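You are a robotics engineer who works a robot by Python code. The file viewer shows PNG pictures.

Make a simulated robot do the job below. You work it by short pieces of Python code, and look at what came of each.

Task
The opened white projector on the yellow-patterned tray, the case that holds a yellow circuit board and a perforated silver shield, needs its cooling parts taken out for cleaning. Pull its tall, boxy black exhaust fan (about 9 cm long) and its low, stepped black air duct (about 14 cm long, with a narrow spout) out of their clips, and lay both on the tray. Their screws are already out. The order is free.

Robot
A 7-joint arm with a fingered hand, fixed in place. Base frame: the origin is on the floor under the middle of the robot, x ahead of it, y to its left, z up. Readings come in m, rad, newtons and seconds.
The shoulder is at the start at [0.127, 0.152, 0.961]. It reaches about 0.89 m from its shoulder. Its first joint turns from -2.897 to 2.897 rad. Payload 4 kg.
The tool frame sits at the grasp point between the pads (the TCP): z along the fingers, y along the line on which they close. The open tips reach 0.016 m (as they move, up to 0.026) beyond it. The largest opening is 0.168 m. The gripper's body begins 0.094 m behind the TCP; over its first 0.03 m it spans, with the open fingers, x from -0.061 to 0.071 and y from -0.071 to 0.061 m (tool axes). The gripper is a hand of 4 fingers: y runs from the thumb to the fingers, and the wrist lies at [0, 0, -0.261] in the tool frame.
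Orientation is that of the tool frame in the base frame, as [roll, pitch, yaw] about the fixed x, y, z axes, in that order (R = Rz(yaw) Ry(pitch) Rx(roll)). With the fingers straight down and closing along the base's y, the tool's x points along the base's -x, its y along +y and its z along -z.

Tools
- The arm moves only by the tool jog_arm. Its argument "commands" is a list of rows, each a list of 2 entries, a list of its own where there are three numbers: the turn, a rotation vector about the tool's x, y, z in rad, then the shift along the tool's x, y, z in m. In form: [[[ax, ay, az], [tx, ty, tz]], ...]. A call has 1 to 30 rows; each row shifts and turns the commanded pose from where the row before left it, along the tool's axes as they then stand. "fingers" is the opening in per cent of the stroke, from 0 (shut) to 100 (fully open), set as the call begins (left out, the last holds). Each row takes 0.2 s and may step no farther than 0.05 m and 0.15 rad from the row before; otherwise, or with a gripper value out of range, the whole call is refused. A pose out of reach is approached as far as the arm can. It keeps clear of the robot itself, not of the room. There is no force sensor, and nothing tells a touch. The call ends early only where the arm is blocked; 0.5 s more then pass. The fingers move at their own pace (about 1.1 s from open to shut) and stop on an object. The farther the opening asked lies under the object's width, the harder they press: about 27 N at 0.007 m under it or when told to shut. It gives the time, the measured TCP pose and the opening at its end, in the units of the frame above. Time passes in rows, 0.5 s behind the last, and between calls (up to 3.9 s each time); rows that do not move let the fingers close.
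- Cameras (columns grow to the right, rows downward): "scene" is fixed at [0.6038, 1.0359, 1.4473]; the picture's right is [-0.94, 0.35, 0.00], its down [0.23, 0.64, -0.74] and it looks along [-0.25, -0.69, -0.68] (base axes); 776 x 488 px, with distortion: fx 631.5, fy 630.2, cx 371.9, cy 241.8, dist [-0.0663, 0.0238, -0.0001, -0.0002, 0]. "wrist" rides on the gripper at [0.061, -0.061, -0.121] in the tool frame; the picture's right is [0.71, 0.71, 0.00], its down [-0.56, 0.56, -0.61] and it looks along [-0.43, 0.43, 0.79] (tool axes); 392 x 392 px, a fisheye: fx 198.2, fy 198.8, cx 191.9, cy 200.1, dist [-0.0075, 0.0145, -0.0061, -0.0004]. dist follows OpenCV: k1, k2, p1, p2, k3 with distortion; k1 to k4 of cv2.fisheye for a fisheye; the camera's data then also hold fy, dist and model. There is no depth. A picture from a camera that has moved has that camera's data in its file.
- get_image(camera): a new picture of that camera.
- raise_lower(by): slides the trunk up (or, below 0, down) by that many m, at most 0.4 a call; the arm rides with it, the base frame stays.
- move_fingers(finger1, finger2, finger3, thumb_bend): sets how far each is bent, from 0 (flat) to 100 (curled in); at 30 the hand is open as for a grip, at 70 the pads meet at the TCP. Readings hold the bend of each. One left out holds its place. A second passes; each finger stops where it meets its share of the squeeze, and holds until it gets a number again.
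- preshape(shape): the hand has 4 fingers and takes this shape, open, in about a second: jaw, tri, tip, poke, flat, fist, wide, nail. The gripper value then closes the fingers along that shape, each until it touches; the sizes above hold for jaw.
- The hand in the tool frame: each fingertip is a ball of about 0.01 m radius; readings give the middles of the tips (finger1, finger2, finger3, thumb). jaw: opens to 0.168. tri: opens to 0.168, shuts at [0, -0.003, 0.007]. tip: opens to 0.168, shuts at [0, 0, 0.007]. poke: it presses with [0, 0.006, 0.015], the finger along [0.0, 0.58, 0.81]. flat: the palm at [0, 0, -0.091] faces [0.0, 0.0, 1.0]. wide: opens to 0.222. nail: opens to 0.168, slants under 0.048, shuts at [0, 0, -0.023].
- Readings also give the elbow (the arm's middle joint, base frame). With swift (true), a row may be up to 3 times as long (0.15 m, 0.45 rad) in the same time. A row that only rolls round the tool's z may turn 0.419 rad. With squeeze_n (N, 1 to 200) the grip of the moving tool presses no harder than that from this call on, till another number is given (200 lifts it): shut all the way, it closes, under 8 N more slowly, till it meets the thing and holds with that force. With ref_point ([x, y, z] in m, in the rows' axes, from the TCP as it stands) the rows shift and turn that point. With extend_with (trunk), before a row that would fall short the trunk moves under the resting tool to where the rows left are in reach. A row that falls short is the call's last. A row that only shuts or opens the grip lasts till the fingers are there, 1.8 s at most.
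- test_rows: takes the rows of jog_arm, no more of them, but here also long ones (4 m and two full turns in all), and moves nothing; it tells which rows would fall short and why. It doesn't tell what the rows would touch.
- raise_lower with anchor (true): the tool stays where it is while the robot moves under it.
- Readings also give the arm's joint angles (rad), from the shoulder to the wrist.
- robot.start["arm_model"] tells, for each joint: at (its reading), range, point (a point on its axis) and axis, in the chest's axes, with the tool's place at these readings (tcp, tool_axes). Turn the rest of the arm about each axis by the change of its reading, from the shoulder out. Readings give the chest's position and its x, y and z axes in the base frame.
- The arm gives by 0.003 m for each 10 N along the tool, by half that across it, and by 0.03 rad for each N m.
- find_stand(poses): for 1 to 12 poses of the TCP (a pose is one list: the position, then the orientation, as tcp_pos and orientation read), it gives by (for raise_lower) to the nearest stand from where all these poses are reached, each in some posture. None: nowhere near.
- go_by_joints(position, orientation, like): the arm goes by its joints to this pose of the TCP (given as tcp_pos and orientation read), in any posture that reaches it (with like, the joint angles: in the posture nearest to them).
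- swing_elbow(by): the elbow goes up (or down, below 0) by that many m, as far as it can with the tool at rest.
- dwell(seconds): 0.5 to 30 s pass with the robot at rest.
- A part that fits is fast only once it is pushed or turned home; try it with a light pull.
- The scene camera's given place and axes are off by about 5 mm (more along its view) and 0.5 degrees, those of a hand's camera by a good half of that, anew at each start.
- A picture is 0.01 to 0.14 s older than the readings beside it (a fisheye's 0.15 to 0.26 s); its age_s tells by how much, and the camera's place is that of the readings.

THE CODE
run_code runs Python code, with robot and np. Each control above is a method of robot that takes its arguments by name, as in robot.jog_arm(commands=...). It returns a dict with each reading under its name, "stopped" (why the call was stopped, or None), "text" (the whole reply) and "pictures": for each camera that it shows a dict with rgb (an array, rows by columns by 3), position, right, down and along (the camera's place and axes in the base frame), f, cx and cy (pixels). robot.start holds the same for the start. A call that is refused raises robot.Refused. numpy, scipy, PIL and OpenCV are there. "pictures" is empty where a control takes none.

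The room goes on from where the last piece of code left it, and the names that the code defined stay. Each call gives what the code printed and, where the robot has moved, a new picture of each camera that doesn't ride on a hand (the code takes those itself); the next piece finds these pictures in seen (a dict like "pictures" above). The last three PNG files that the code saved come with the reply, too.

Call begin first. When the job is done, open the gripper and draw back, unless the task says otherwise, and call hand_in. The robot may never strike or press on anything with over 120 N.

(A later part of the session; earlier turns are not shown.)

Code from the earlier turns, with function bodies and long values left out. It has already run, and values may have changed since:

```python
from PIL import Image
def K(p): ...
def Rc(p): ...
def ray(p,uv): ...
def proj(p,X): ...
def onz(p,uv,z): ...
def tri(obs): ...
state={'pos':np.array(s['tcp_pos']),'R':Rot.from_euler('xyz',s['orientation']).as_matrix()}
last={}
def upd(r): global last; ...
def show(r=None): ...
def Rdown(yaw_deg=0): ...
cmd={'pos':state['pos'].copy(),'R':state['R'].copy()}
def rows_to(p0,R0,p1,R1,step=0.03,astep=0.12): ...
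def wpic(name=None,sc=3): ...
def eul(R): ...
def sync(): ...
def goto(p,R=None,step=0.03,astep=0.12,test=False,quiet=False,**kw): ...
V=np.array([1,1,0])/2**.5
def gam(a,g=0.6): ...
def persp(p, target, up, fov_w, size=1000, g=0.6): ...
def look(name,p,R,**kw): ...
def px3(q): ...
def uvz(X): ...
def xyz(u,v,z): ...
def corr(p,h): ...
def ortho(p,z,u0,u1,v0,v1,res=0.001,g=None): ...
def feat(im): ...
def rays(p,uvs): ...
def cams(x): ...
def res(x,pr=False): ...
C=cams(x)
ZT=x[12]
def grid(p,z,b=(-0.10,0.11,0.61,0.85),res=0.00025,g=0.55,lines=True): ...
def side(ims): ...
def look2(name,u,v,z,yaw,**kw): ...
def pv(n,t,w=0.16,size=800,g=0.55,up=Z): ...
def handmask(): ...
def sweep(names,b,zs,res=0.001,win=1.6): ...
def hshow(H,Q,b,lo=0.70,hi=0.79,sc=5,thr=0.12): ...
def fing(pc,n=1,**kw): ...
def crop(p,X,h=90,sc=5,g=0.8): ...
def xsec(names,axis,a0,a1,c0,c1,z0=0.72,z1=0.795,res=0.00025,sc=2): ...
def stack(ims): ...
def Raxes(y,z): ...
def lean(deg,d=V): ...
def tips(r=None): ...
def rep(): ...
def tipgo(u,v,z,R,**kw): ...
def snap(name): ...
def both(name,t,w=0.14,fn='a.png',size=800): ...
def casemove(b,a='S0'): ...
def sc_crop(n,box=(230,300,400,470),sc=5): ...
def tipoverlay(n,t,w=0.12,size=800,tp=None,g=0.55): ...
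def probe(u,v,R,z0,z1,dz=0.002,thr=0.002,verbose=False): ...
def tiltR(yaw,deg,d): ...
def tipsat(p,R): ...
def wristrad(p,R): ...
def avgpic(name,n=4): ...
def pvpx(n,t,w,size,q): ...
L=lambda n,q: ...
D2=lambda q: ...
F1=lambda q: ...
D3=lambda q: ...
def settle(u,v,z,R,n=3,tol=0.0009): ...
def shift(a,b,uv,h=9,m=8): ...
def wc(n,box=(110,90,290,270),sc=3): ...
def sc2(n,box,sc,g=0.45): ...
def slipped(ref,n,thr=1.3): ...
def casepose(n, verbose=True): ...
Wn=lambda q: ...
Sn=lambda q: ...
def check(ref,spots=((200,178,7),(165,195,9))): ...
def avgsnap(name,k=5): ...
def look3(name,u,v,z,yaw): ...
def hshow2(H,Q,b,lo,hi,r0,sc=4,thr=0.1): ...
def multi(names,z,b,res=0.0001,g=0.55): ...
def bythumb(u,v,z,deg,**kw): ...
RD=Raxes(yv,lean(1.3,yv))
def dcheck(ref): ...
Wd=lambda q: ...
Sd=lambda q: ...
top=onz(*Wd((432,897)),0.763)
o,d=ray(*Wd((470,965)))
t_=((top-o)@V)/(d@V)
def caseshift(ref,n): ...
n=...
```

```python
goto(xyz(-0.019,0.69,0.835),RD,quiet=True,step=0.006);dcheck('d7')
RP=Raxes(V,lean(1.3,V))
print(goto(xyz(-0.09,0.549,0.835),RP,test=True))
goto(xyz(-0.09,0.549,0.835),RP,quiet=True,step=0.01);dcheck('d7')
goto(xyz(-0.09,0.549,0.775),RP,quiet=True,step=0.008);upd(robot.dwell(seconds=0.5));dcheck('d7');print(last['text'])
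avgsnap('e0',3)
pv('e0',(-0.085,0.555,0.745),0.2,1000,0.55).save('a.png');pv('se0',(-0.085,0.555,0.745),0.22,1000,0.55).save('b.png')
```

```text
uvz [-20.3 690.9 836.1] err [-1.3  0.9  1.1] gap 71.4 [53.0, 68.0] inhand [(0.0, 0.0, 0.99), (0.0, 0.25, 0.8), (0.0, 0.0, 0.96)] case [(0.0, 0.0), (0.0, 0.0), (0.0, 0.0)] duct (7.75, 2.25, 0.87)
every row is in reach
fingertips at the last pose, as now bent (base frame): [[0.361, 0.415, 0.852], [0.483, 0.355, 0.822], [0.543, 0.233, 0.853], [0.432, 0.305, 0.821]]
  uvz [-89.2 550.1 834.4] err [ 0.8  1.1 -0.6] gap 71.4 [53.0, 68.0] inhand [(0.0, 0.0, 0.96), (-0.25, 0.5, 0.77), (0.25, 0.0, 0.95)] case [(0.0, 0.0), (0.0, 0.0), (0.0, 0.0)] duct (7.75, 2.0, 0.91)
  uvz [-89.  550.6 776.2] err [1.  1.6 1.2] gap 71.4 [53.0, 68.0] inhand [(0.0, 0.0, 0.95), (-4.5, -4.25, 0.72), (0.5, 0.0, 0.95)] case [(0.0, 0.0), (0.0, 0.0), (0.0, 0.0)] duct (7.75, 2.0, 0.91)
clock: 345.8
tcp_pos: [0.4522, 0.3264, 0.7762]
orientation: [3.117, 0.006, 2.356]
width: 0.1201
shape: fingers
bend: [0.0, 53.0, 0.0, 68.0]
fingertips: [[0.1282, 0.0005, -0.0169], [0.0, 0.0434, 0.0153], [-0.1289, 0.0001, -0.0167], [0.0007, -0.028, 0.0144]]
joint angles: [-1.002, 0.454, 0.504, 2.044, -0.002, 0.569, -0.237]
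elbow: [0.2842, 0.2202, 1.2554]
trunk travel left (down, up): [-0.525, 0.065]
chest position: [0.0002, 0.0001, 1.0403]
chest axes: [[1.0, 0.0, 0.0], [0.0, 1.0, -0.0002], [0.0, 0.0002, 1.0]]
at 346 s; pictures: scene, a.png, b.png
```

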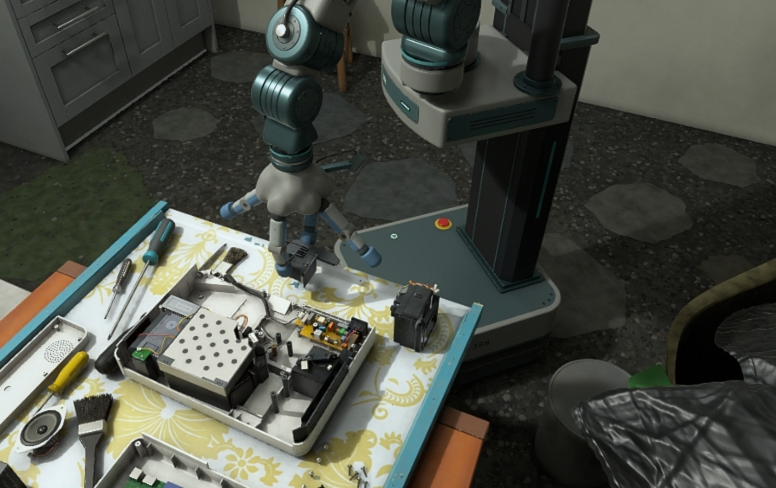

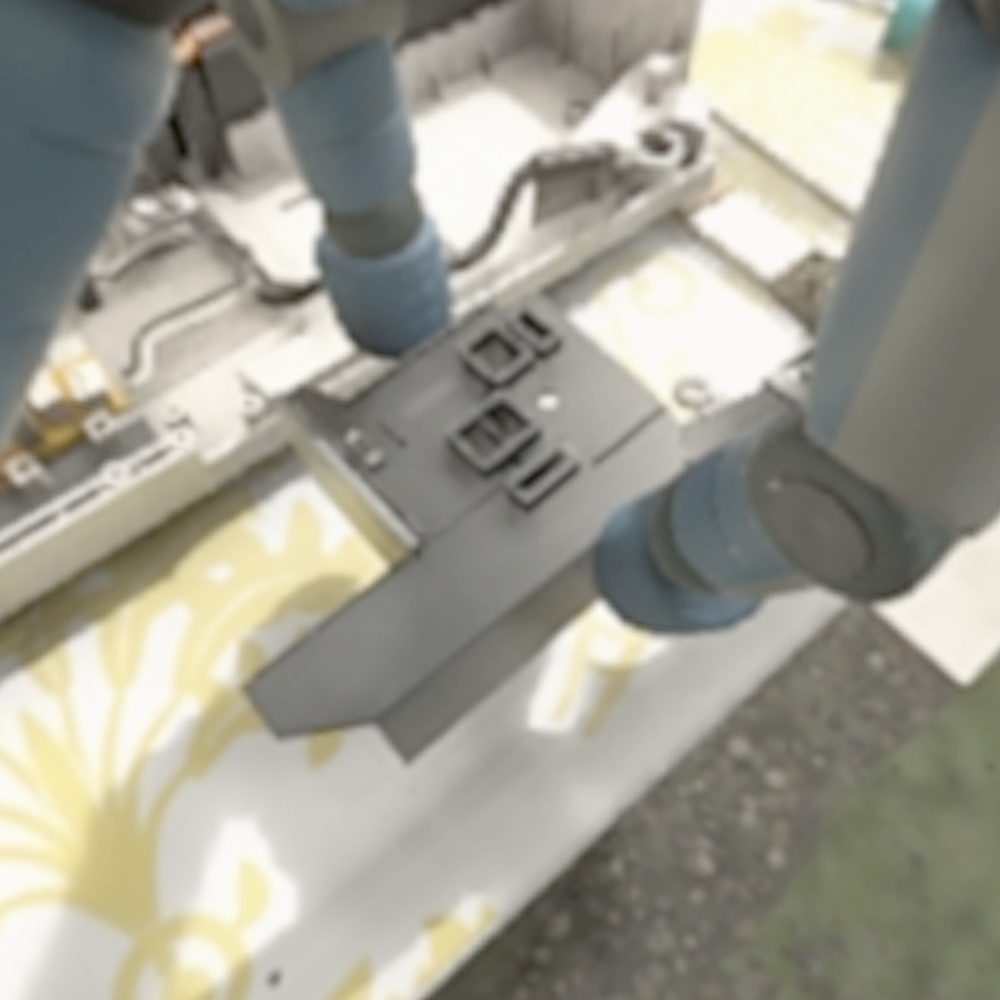

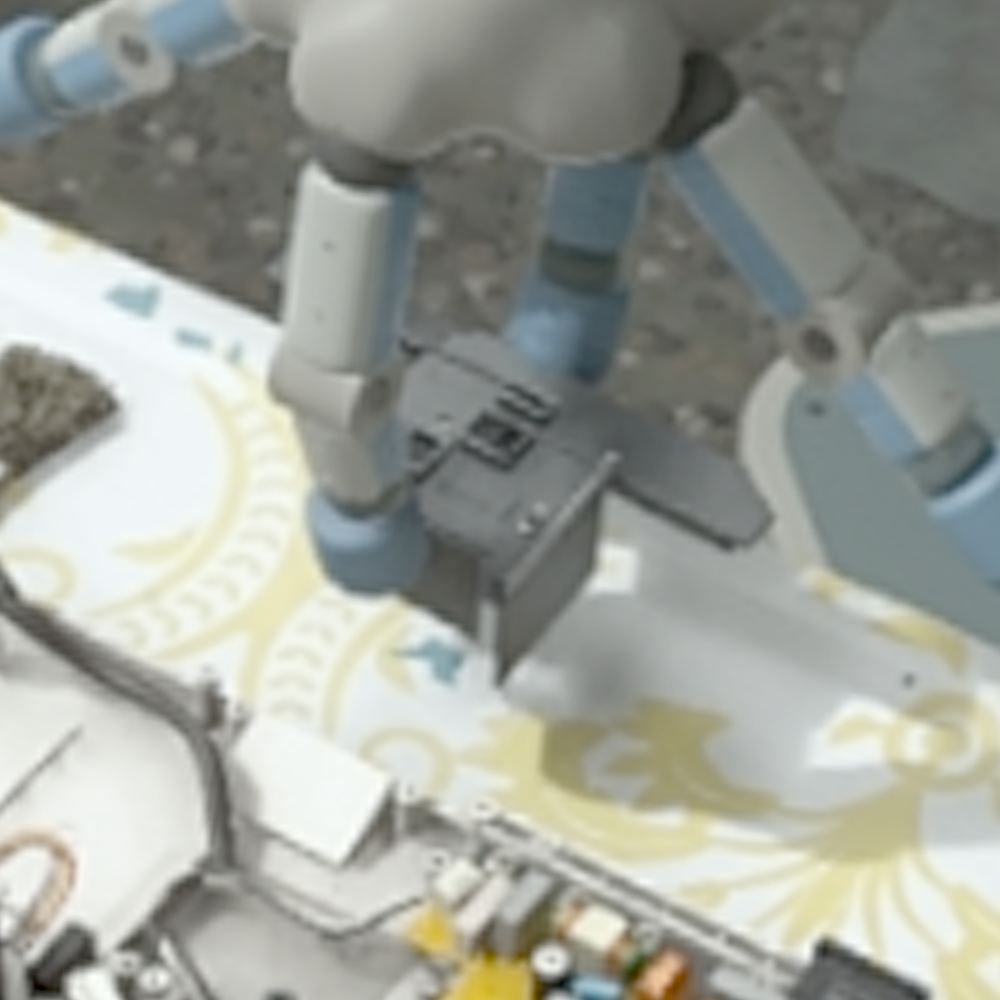

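```python
sync();DS=((194,172,10),(197,205,7),(210,160,7))
for z in [0.765,0.758,0.754,0.751,0.748,0.746,0.744,0.742,0.740,0.738,0.736]:
    goto(xyz(-0.09,0.5475,z),RP,quiet=True,step=0.004);upd(robot.dwell(seconds=0.5));n,cm,ih,gap=dcheck('e0')
    e=uvz(state['pos'])-uvz(cmd['pos'])
    if cm>0.6 or gap<0.068 or e[2]>0.0036: print('halt');break
pv(n,(-0.085,0.555,0.725),0.2,1000,0.55).save('a.png');pv('s'+n,(-0.085,0.555,0.725),0.2,1000,0.55).save('b.png')
```

```text
uvz [-91.  546.  765.3] err [-1.  -1.5  0.3] gap 71.4 [53.0, 68.0] inhand [(0.0, 0.0, 0.99), (0.0, 0.0, 0.99), (0.0, 0.0, 0.99)] case [(0.0, 0.0), (0.0, 0.0), (0.0, 0.0)] duct (0.0, 0.0, 1.0)
  uvz [-92.1 545.7 758.4] err [-2.1 -1.8  0.4] gap 71.4 [53.0, 68.0] inhand [(0.0, 0.0, 0.99), (0.0, 0.0, 1.0), (0.0, 0.0, 0.98)] case [(0.0, 0.0), (0.0, 0.0), (0.0, 0.0)] duct (0.0, 0.0, 1.0)
  uvz [-90.7 547.7 753.5] err [-0.7  0.2 -0.5] gap 71.4 [53.0, 68.0] inhand [(0.0, 0.0, 0.99), (0.0, 0.0, 0.99), (0.0, 0.0, 0.98)] case [(0.0, 0.0), (0.0, 0.0), (0.0, 0.0)] duct (0.0, 0.0, 1.0)
  uvz [-90.4 545.8 750.3] err [-0.4 -1.7 -0.7] gap 71.4 [53.0, 68.0] inhand [(0.0, 0.0, 0.99), (0.0, 0.0, 0.99), (0.0, 0.0, 0.98)] case [(0.0, 0.0), (0.0, 0.0), (0.0, 0.0)] duct (0.0, 0.0, 1.0)
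  uvz [-93.1 546.7 749.2] err [-3.1 -0.8  1.2] gap 71.4 [53.0, 68.0] inhand [(0.0, 0.0, 0.99), (0.0, 0.0, 0.99), (0.0, 0.0, 0.98)] case [(0.0, 0.0), (0.0, 0.0), (0.0, 0.0)] duct (0.0, 0.0, 1.0)
  uvz [-92.1 545.7 745.7] err [-2.1 -1.8 -0.3] gap 71.4 [53.0, 68.0] inhand [(-0.25, 0.25, 0.98), (0.0, 0.0, 0.98), (0.25, 0.25, 0.96)] case [(0.0, 0.0), (0.0, 0.0), (0.0, 0.0)] duct (0.0, 0.0, 1.0)
  uvz [-91.4 547.4 744.2] err [-1.4 -0.1  0.2] gap 71.4 [53.0, 68.0] inhand [(-0.5, 0.75, 0.97), (-0.25, -0.25, 0.96), (0.25, 1.5, 0.9)] case [(0.0, 0.0), (0.0, 0.0), (0.0, 0.0)] duct (0.0, 0.0, 1.0)
  uvz [-91.4 546.4 742.2] err [-1.4 -1.1  0.2] gap 69.5 [53.0, 68.0] inhand [(-0.75, 0.75, 0.96), (-0.25, 0.25, 0.95), (0.25, 1.5, 0.91)] case [(0.0, 0.0), (0.0, 0.0), (0.0, 0.0)] duct (0.0, 0.0, 1.0)
  uvz [-91.1 546.2 742.3] err [-1.1 -1.3  2.3] gap 69.5 [53.0, 68.0] inhand [(-0.75, 1.0, 0.95), (0.25, 1.0, 0.95), (0.25, 1.25, 0.93)] case [(0.0, 0.0), (0.0, 0.0), (0.0, 0.0)] duct (0.0, 0.0, 1.0)
  uvz [-92.  546.7 740.6] err [-2.  -0.8  2.6] gap 68.4 [53.0, 68.0] inhand [(-0.5, 1.5, 0.95), (0.5, 1.25, 0.94), (0.5, 1.75, 0.94)] case [(0.0, 0.0), (0.0, 0.0), (0.0, 0.0)] duct (0.0, 0.0, 1.0)
  uvz [-92.2 546.7 738.5] err [-2.2 -0.8  2.5] gap 68.4 [53.0, 68.0] inhand [(0.25, 2.5, 0.94), (1.25, 2.5, 0.95), (1.5, 2.75, 0.92)] case [(0.0, 0.0), (0.0, 0.0), (0.0, 0.0)] duct (0.0, 0.0, 1.0)
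at 358 s; pictures: scene, a.png, b.png
```

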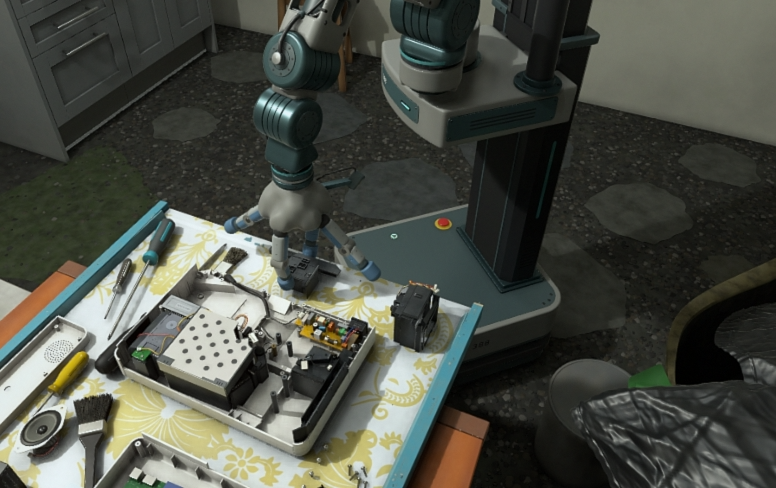

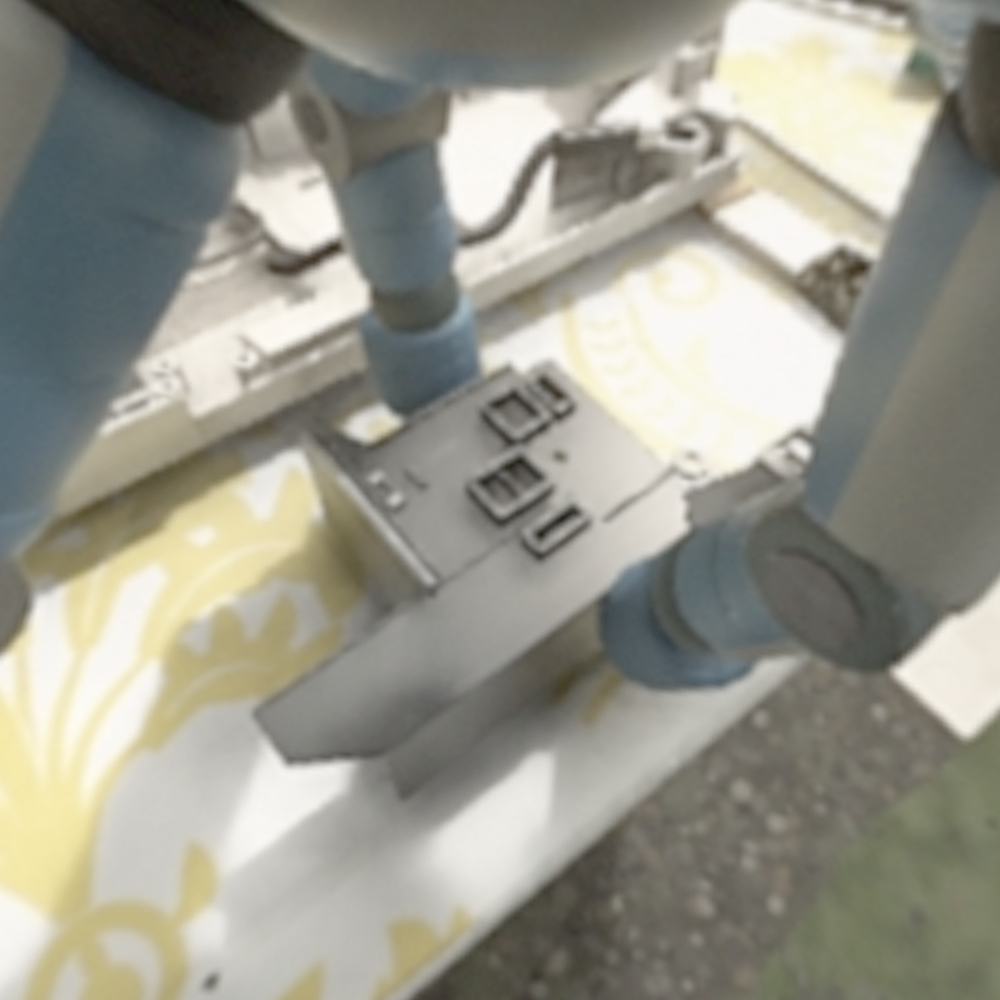

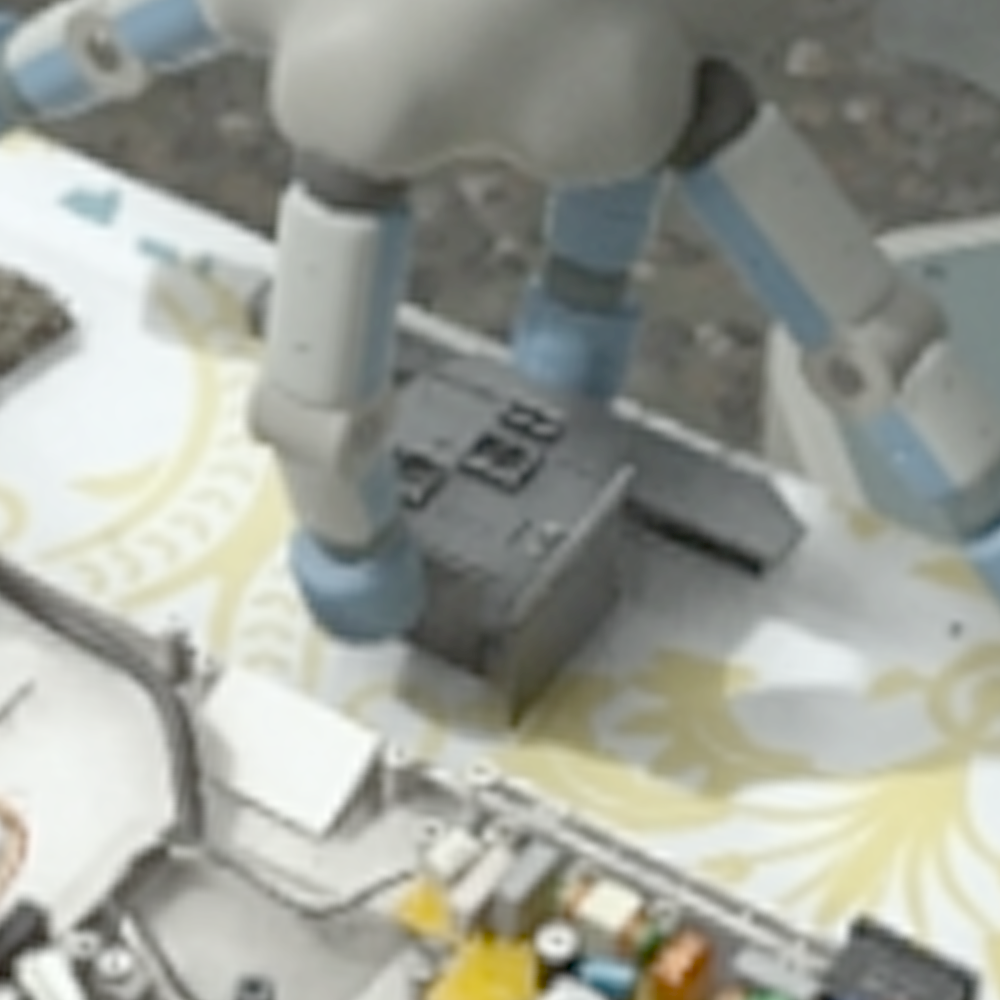

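```python
goto(xyz(-0.09,0.5475,0.740),RP,quiet=True)
upd(robot.move_fingers(finger2=51,thumb_bend=55));upd(robot.dwell(seconds=1.5));rep();snap('f0')
side([tipoverlay('f0',(-0.085,0.555,0.725),0.18),tipoverlay('sf0',(-0.085,0.555,0.725),0.18)]).save('a.png')
```

```text
t 360.8 tcp uvz [-0.0913  0.5467  0.7393] err [-1.3 -0.8 -0.7] rot err [0.002 0.002 0.   ] w 0.1221 [0.0, 51.0, 0.0, 55.0] tips [[-90.5, 597.3, 733.6], [-90.8, 506.1, 731.9]]
at 361 s; pictures: scene, a.png
```

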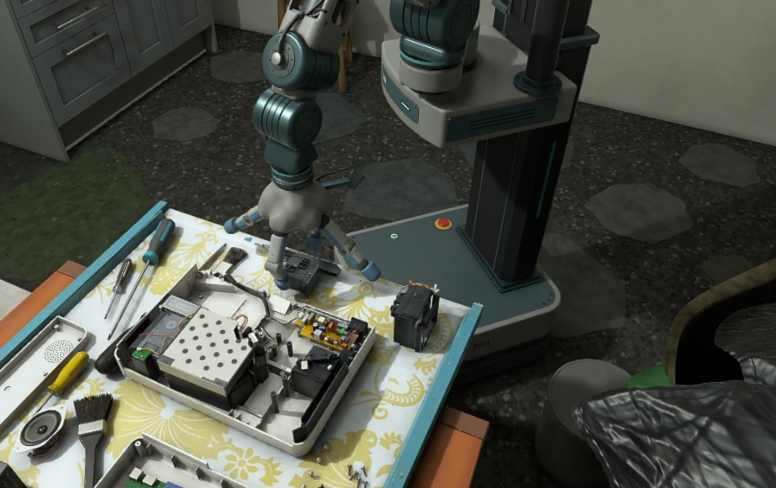

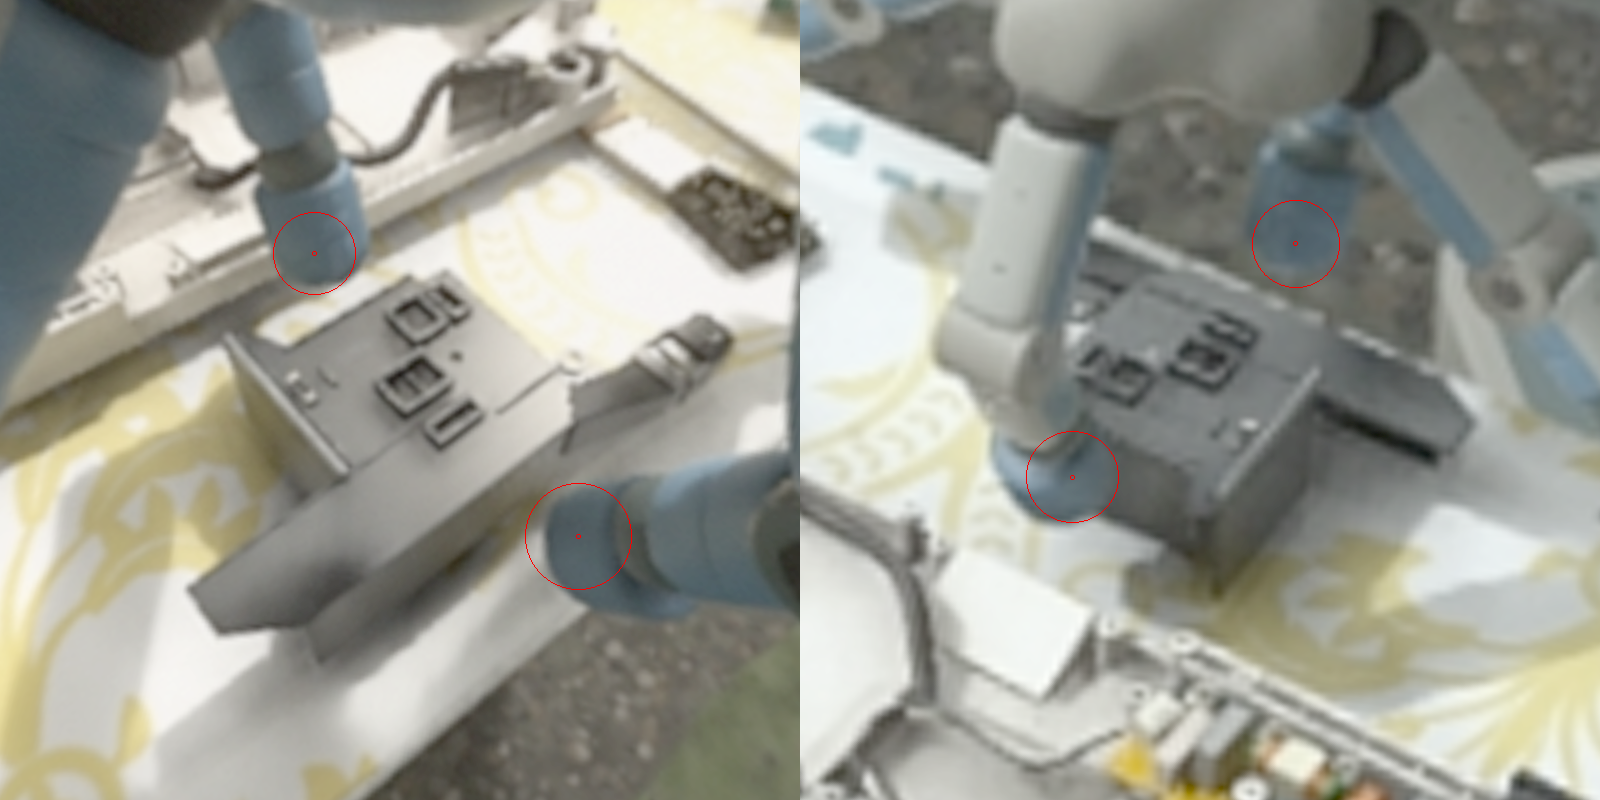

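```python
goto(xyz(-0.09,0.5475,0.78),RP,quiet=True,step=0.008)
goto(xyz(-0.05,0.57,0.88),RP,quiet=True,step=0.02)
upd(robot.move_fingers(finger1=0,finger2=0,finger3=0,thumb_bend=0))
goto(xyz(0.0,0.64,0.90),Rdown(0),astep=0.12,quiet=True);upd(robot.dwell(seconds=2));avgpic('z1',3)
grid(C['z1'],ZT,b=(-0.26,0.22,0.47,0.87),res=0.0004,g=0.9,lines=False).save('a.png')
upd(robot.preshape(shape='jaw'))
goto(xyz(0.12,0.50,1.0),Rdown(0),step=0.03,quiet=True)
print(goto([0.15,0.47,1.02],Rdown(0),test=True))
goto([0.15,0.47,1.02],Rdown(0),step=0.03);upd(robot.dwell(seconds=3))
avgsnap('z2',3);casepose('sz2')
side([sc2(k,(0,180,500,488),2,0.9) for k in['S0']]+[sc2('sz2',(0,180,500,488),2,0.9)]).save('b.png')
dif=np.abs(C['sz2']['rgb'].astype(float)-C['S0']['rgb'].astype(float)).mean(2)
Image.fromarray(np.clip(dif*4,0,255).astype(np.uint8)).resize((1552,976)).save('c.png')
```

```text
every row is in reach
fingertips at the last pose, as now bent (base frame): [[0.057, 0.469, 1.015], [0.151, 0.563, 1.016], [0.245, 0.468, 1.014], [0.151, 0.376, 1.014]]
stop None t 373.2 pos [0.1499, 0.4676, 1.0209] ori [3.137, -0.003, 3.136] w 0.1672 bend [30.0, 30.0, 30.0, 30.0]
planar 14 t(mm) [-3.8  3.   0. ] rot(deg) z,U,V [-1.76  0.    0.  ] rms 0.15
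full 14 t(mm) [-3.4  3.5  0.7] rot(deg) z,U,V [-1.75 -0.07  0.07] rms 0.13
at 376 s; pictures: scene, a.png, b.png, c.png
```

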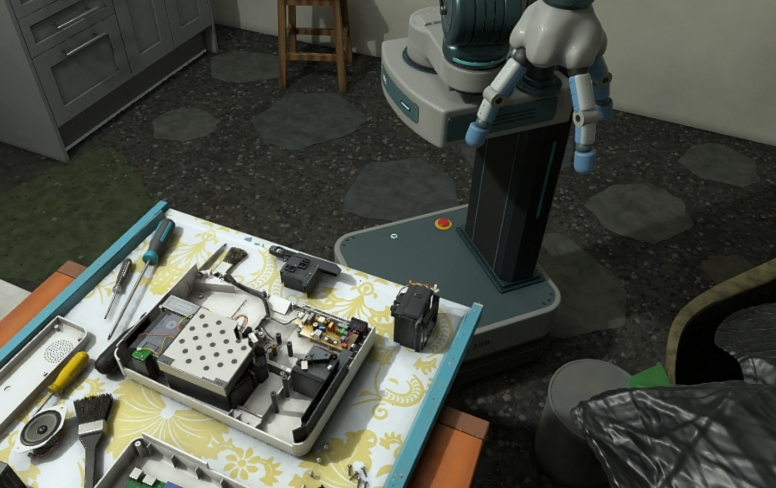

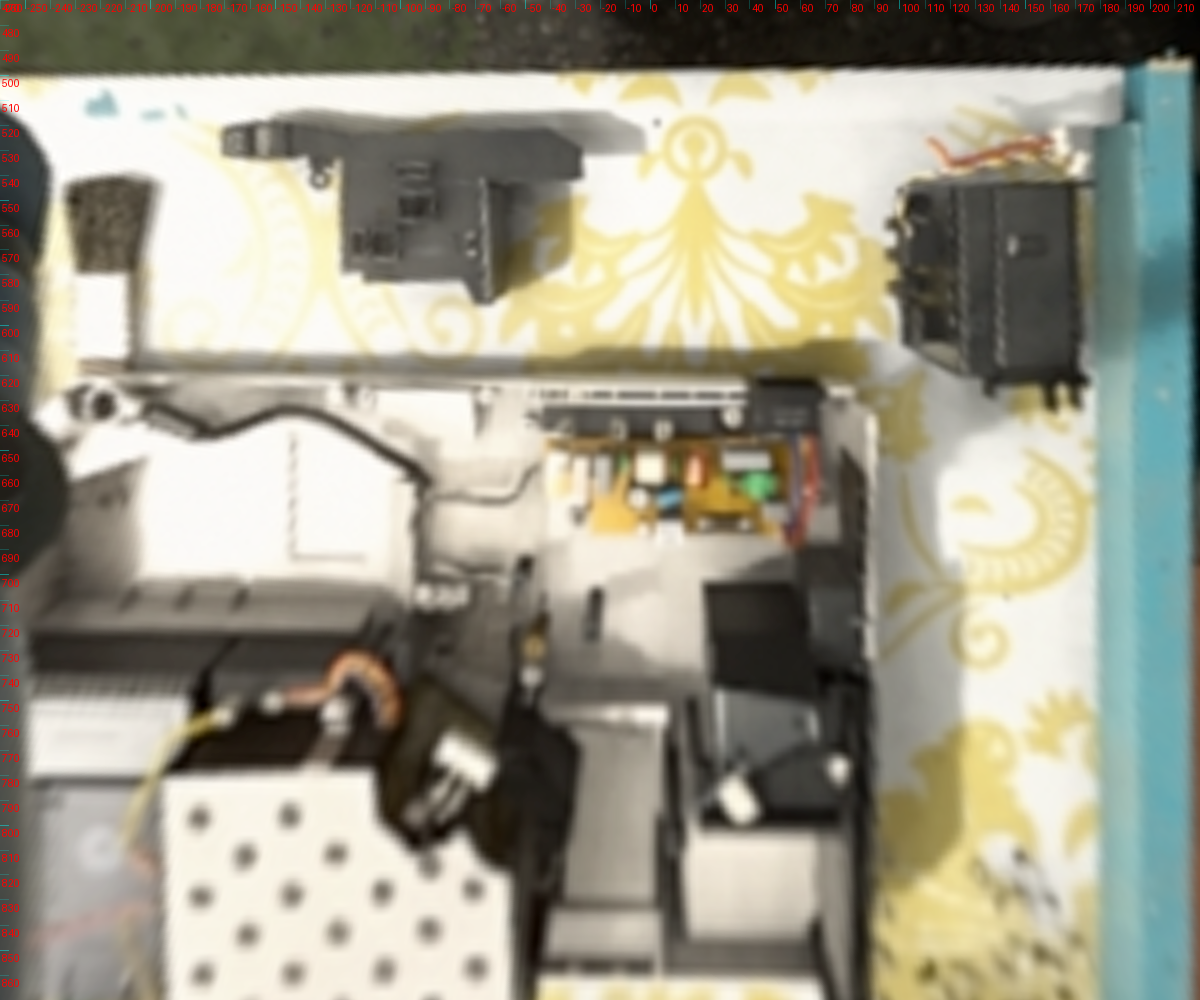

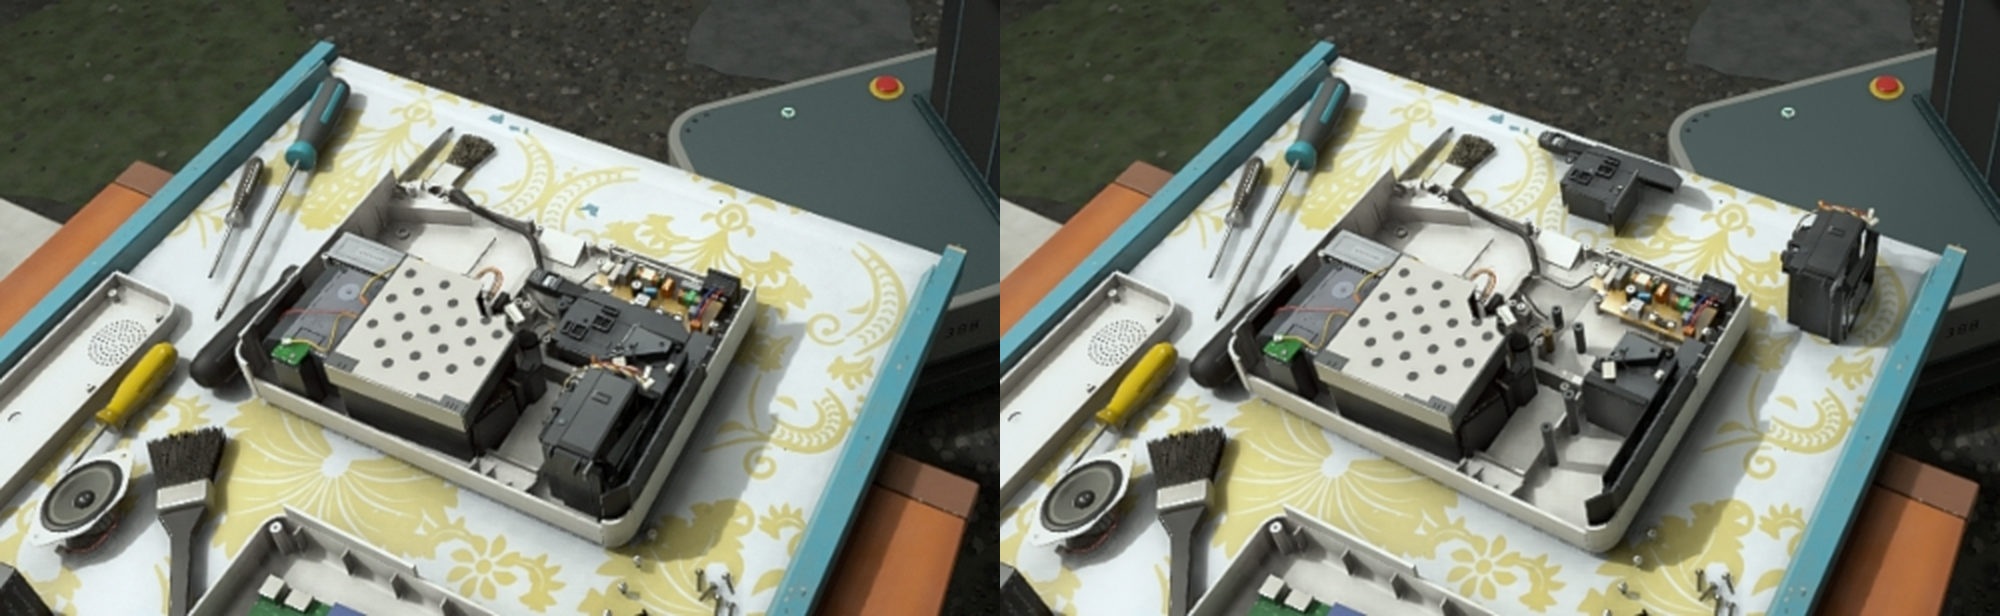

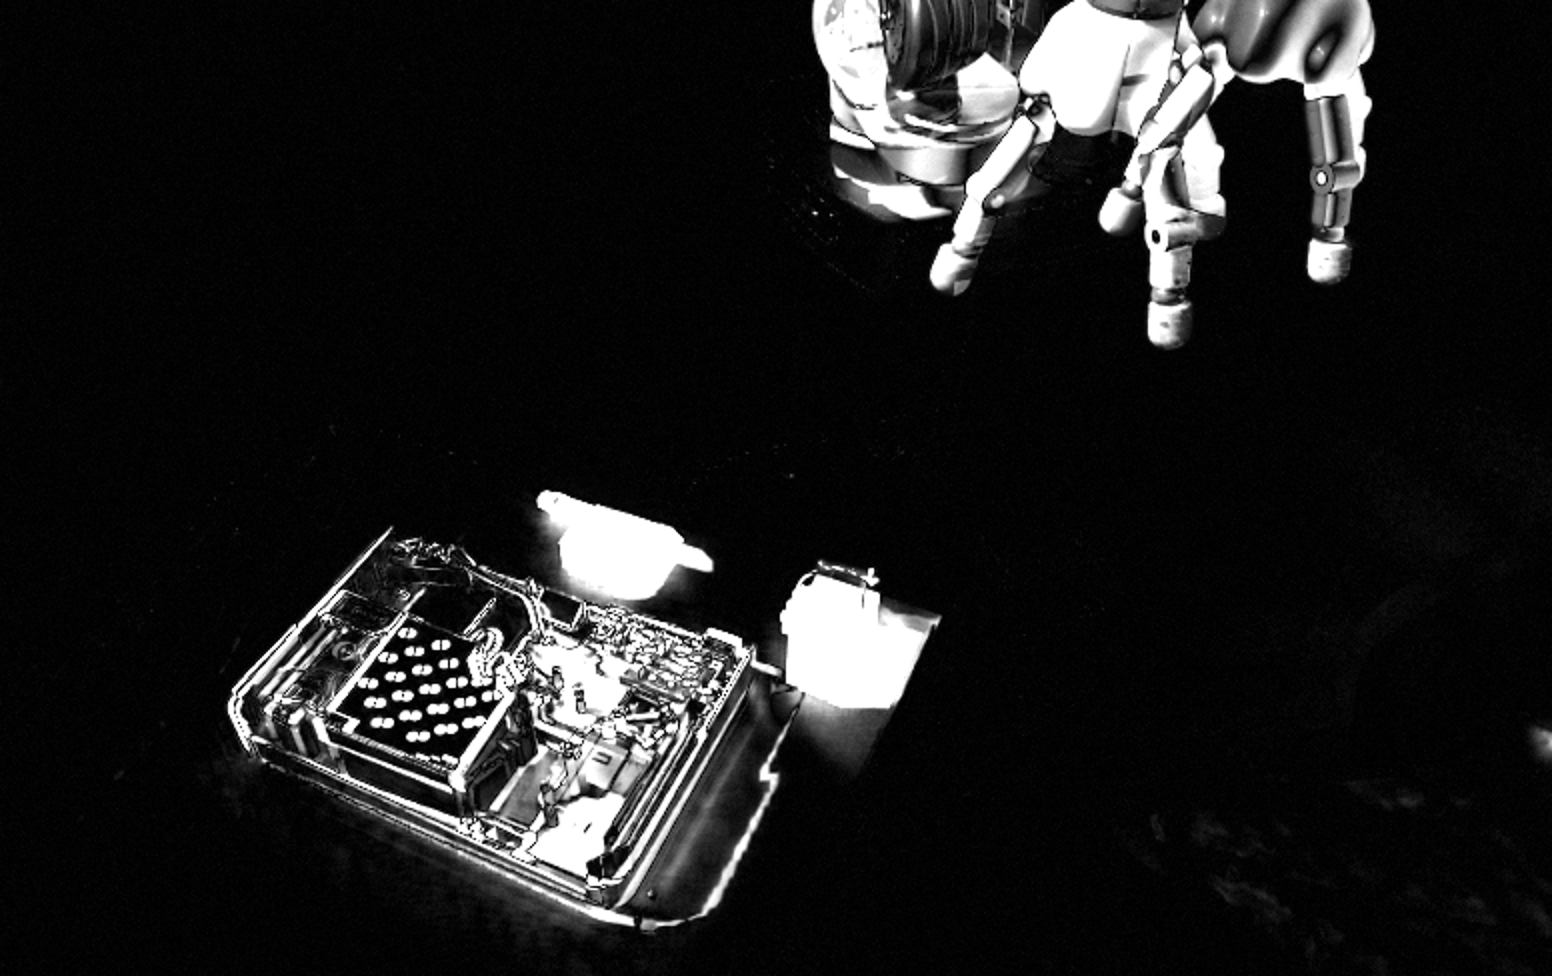

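Request:
hand_in()

```text
Handed in.
```

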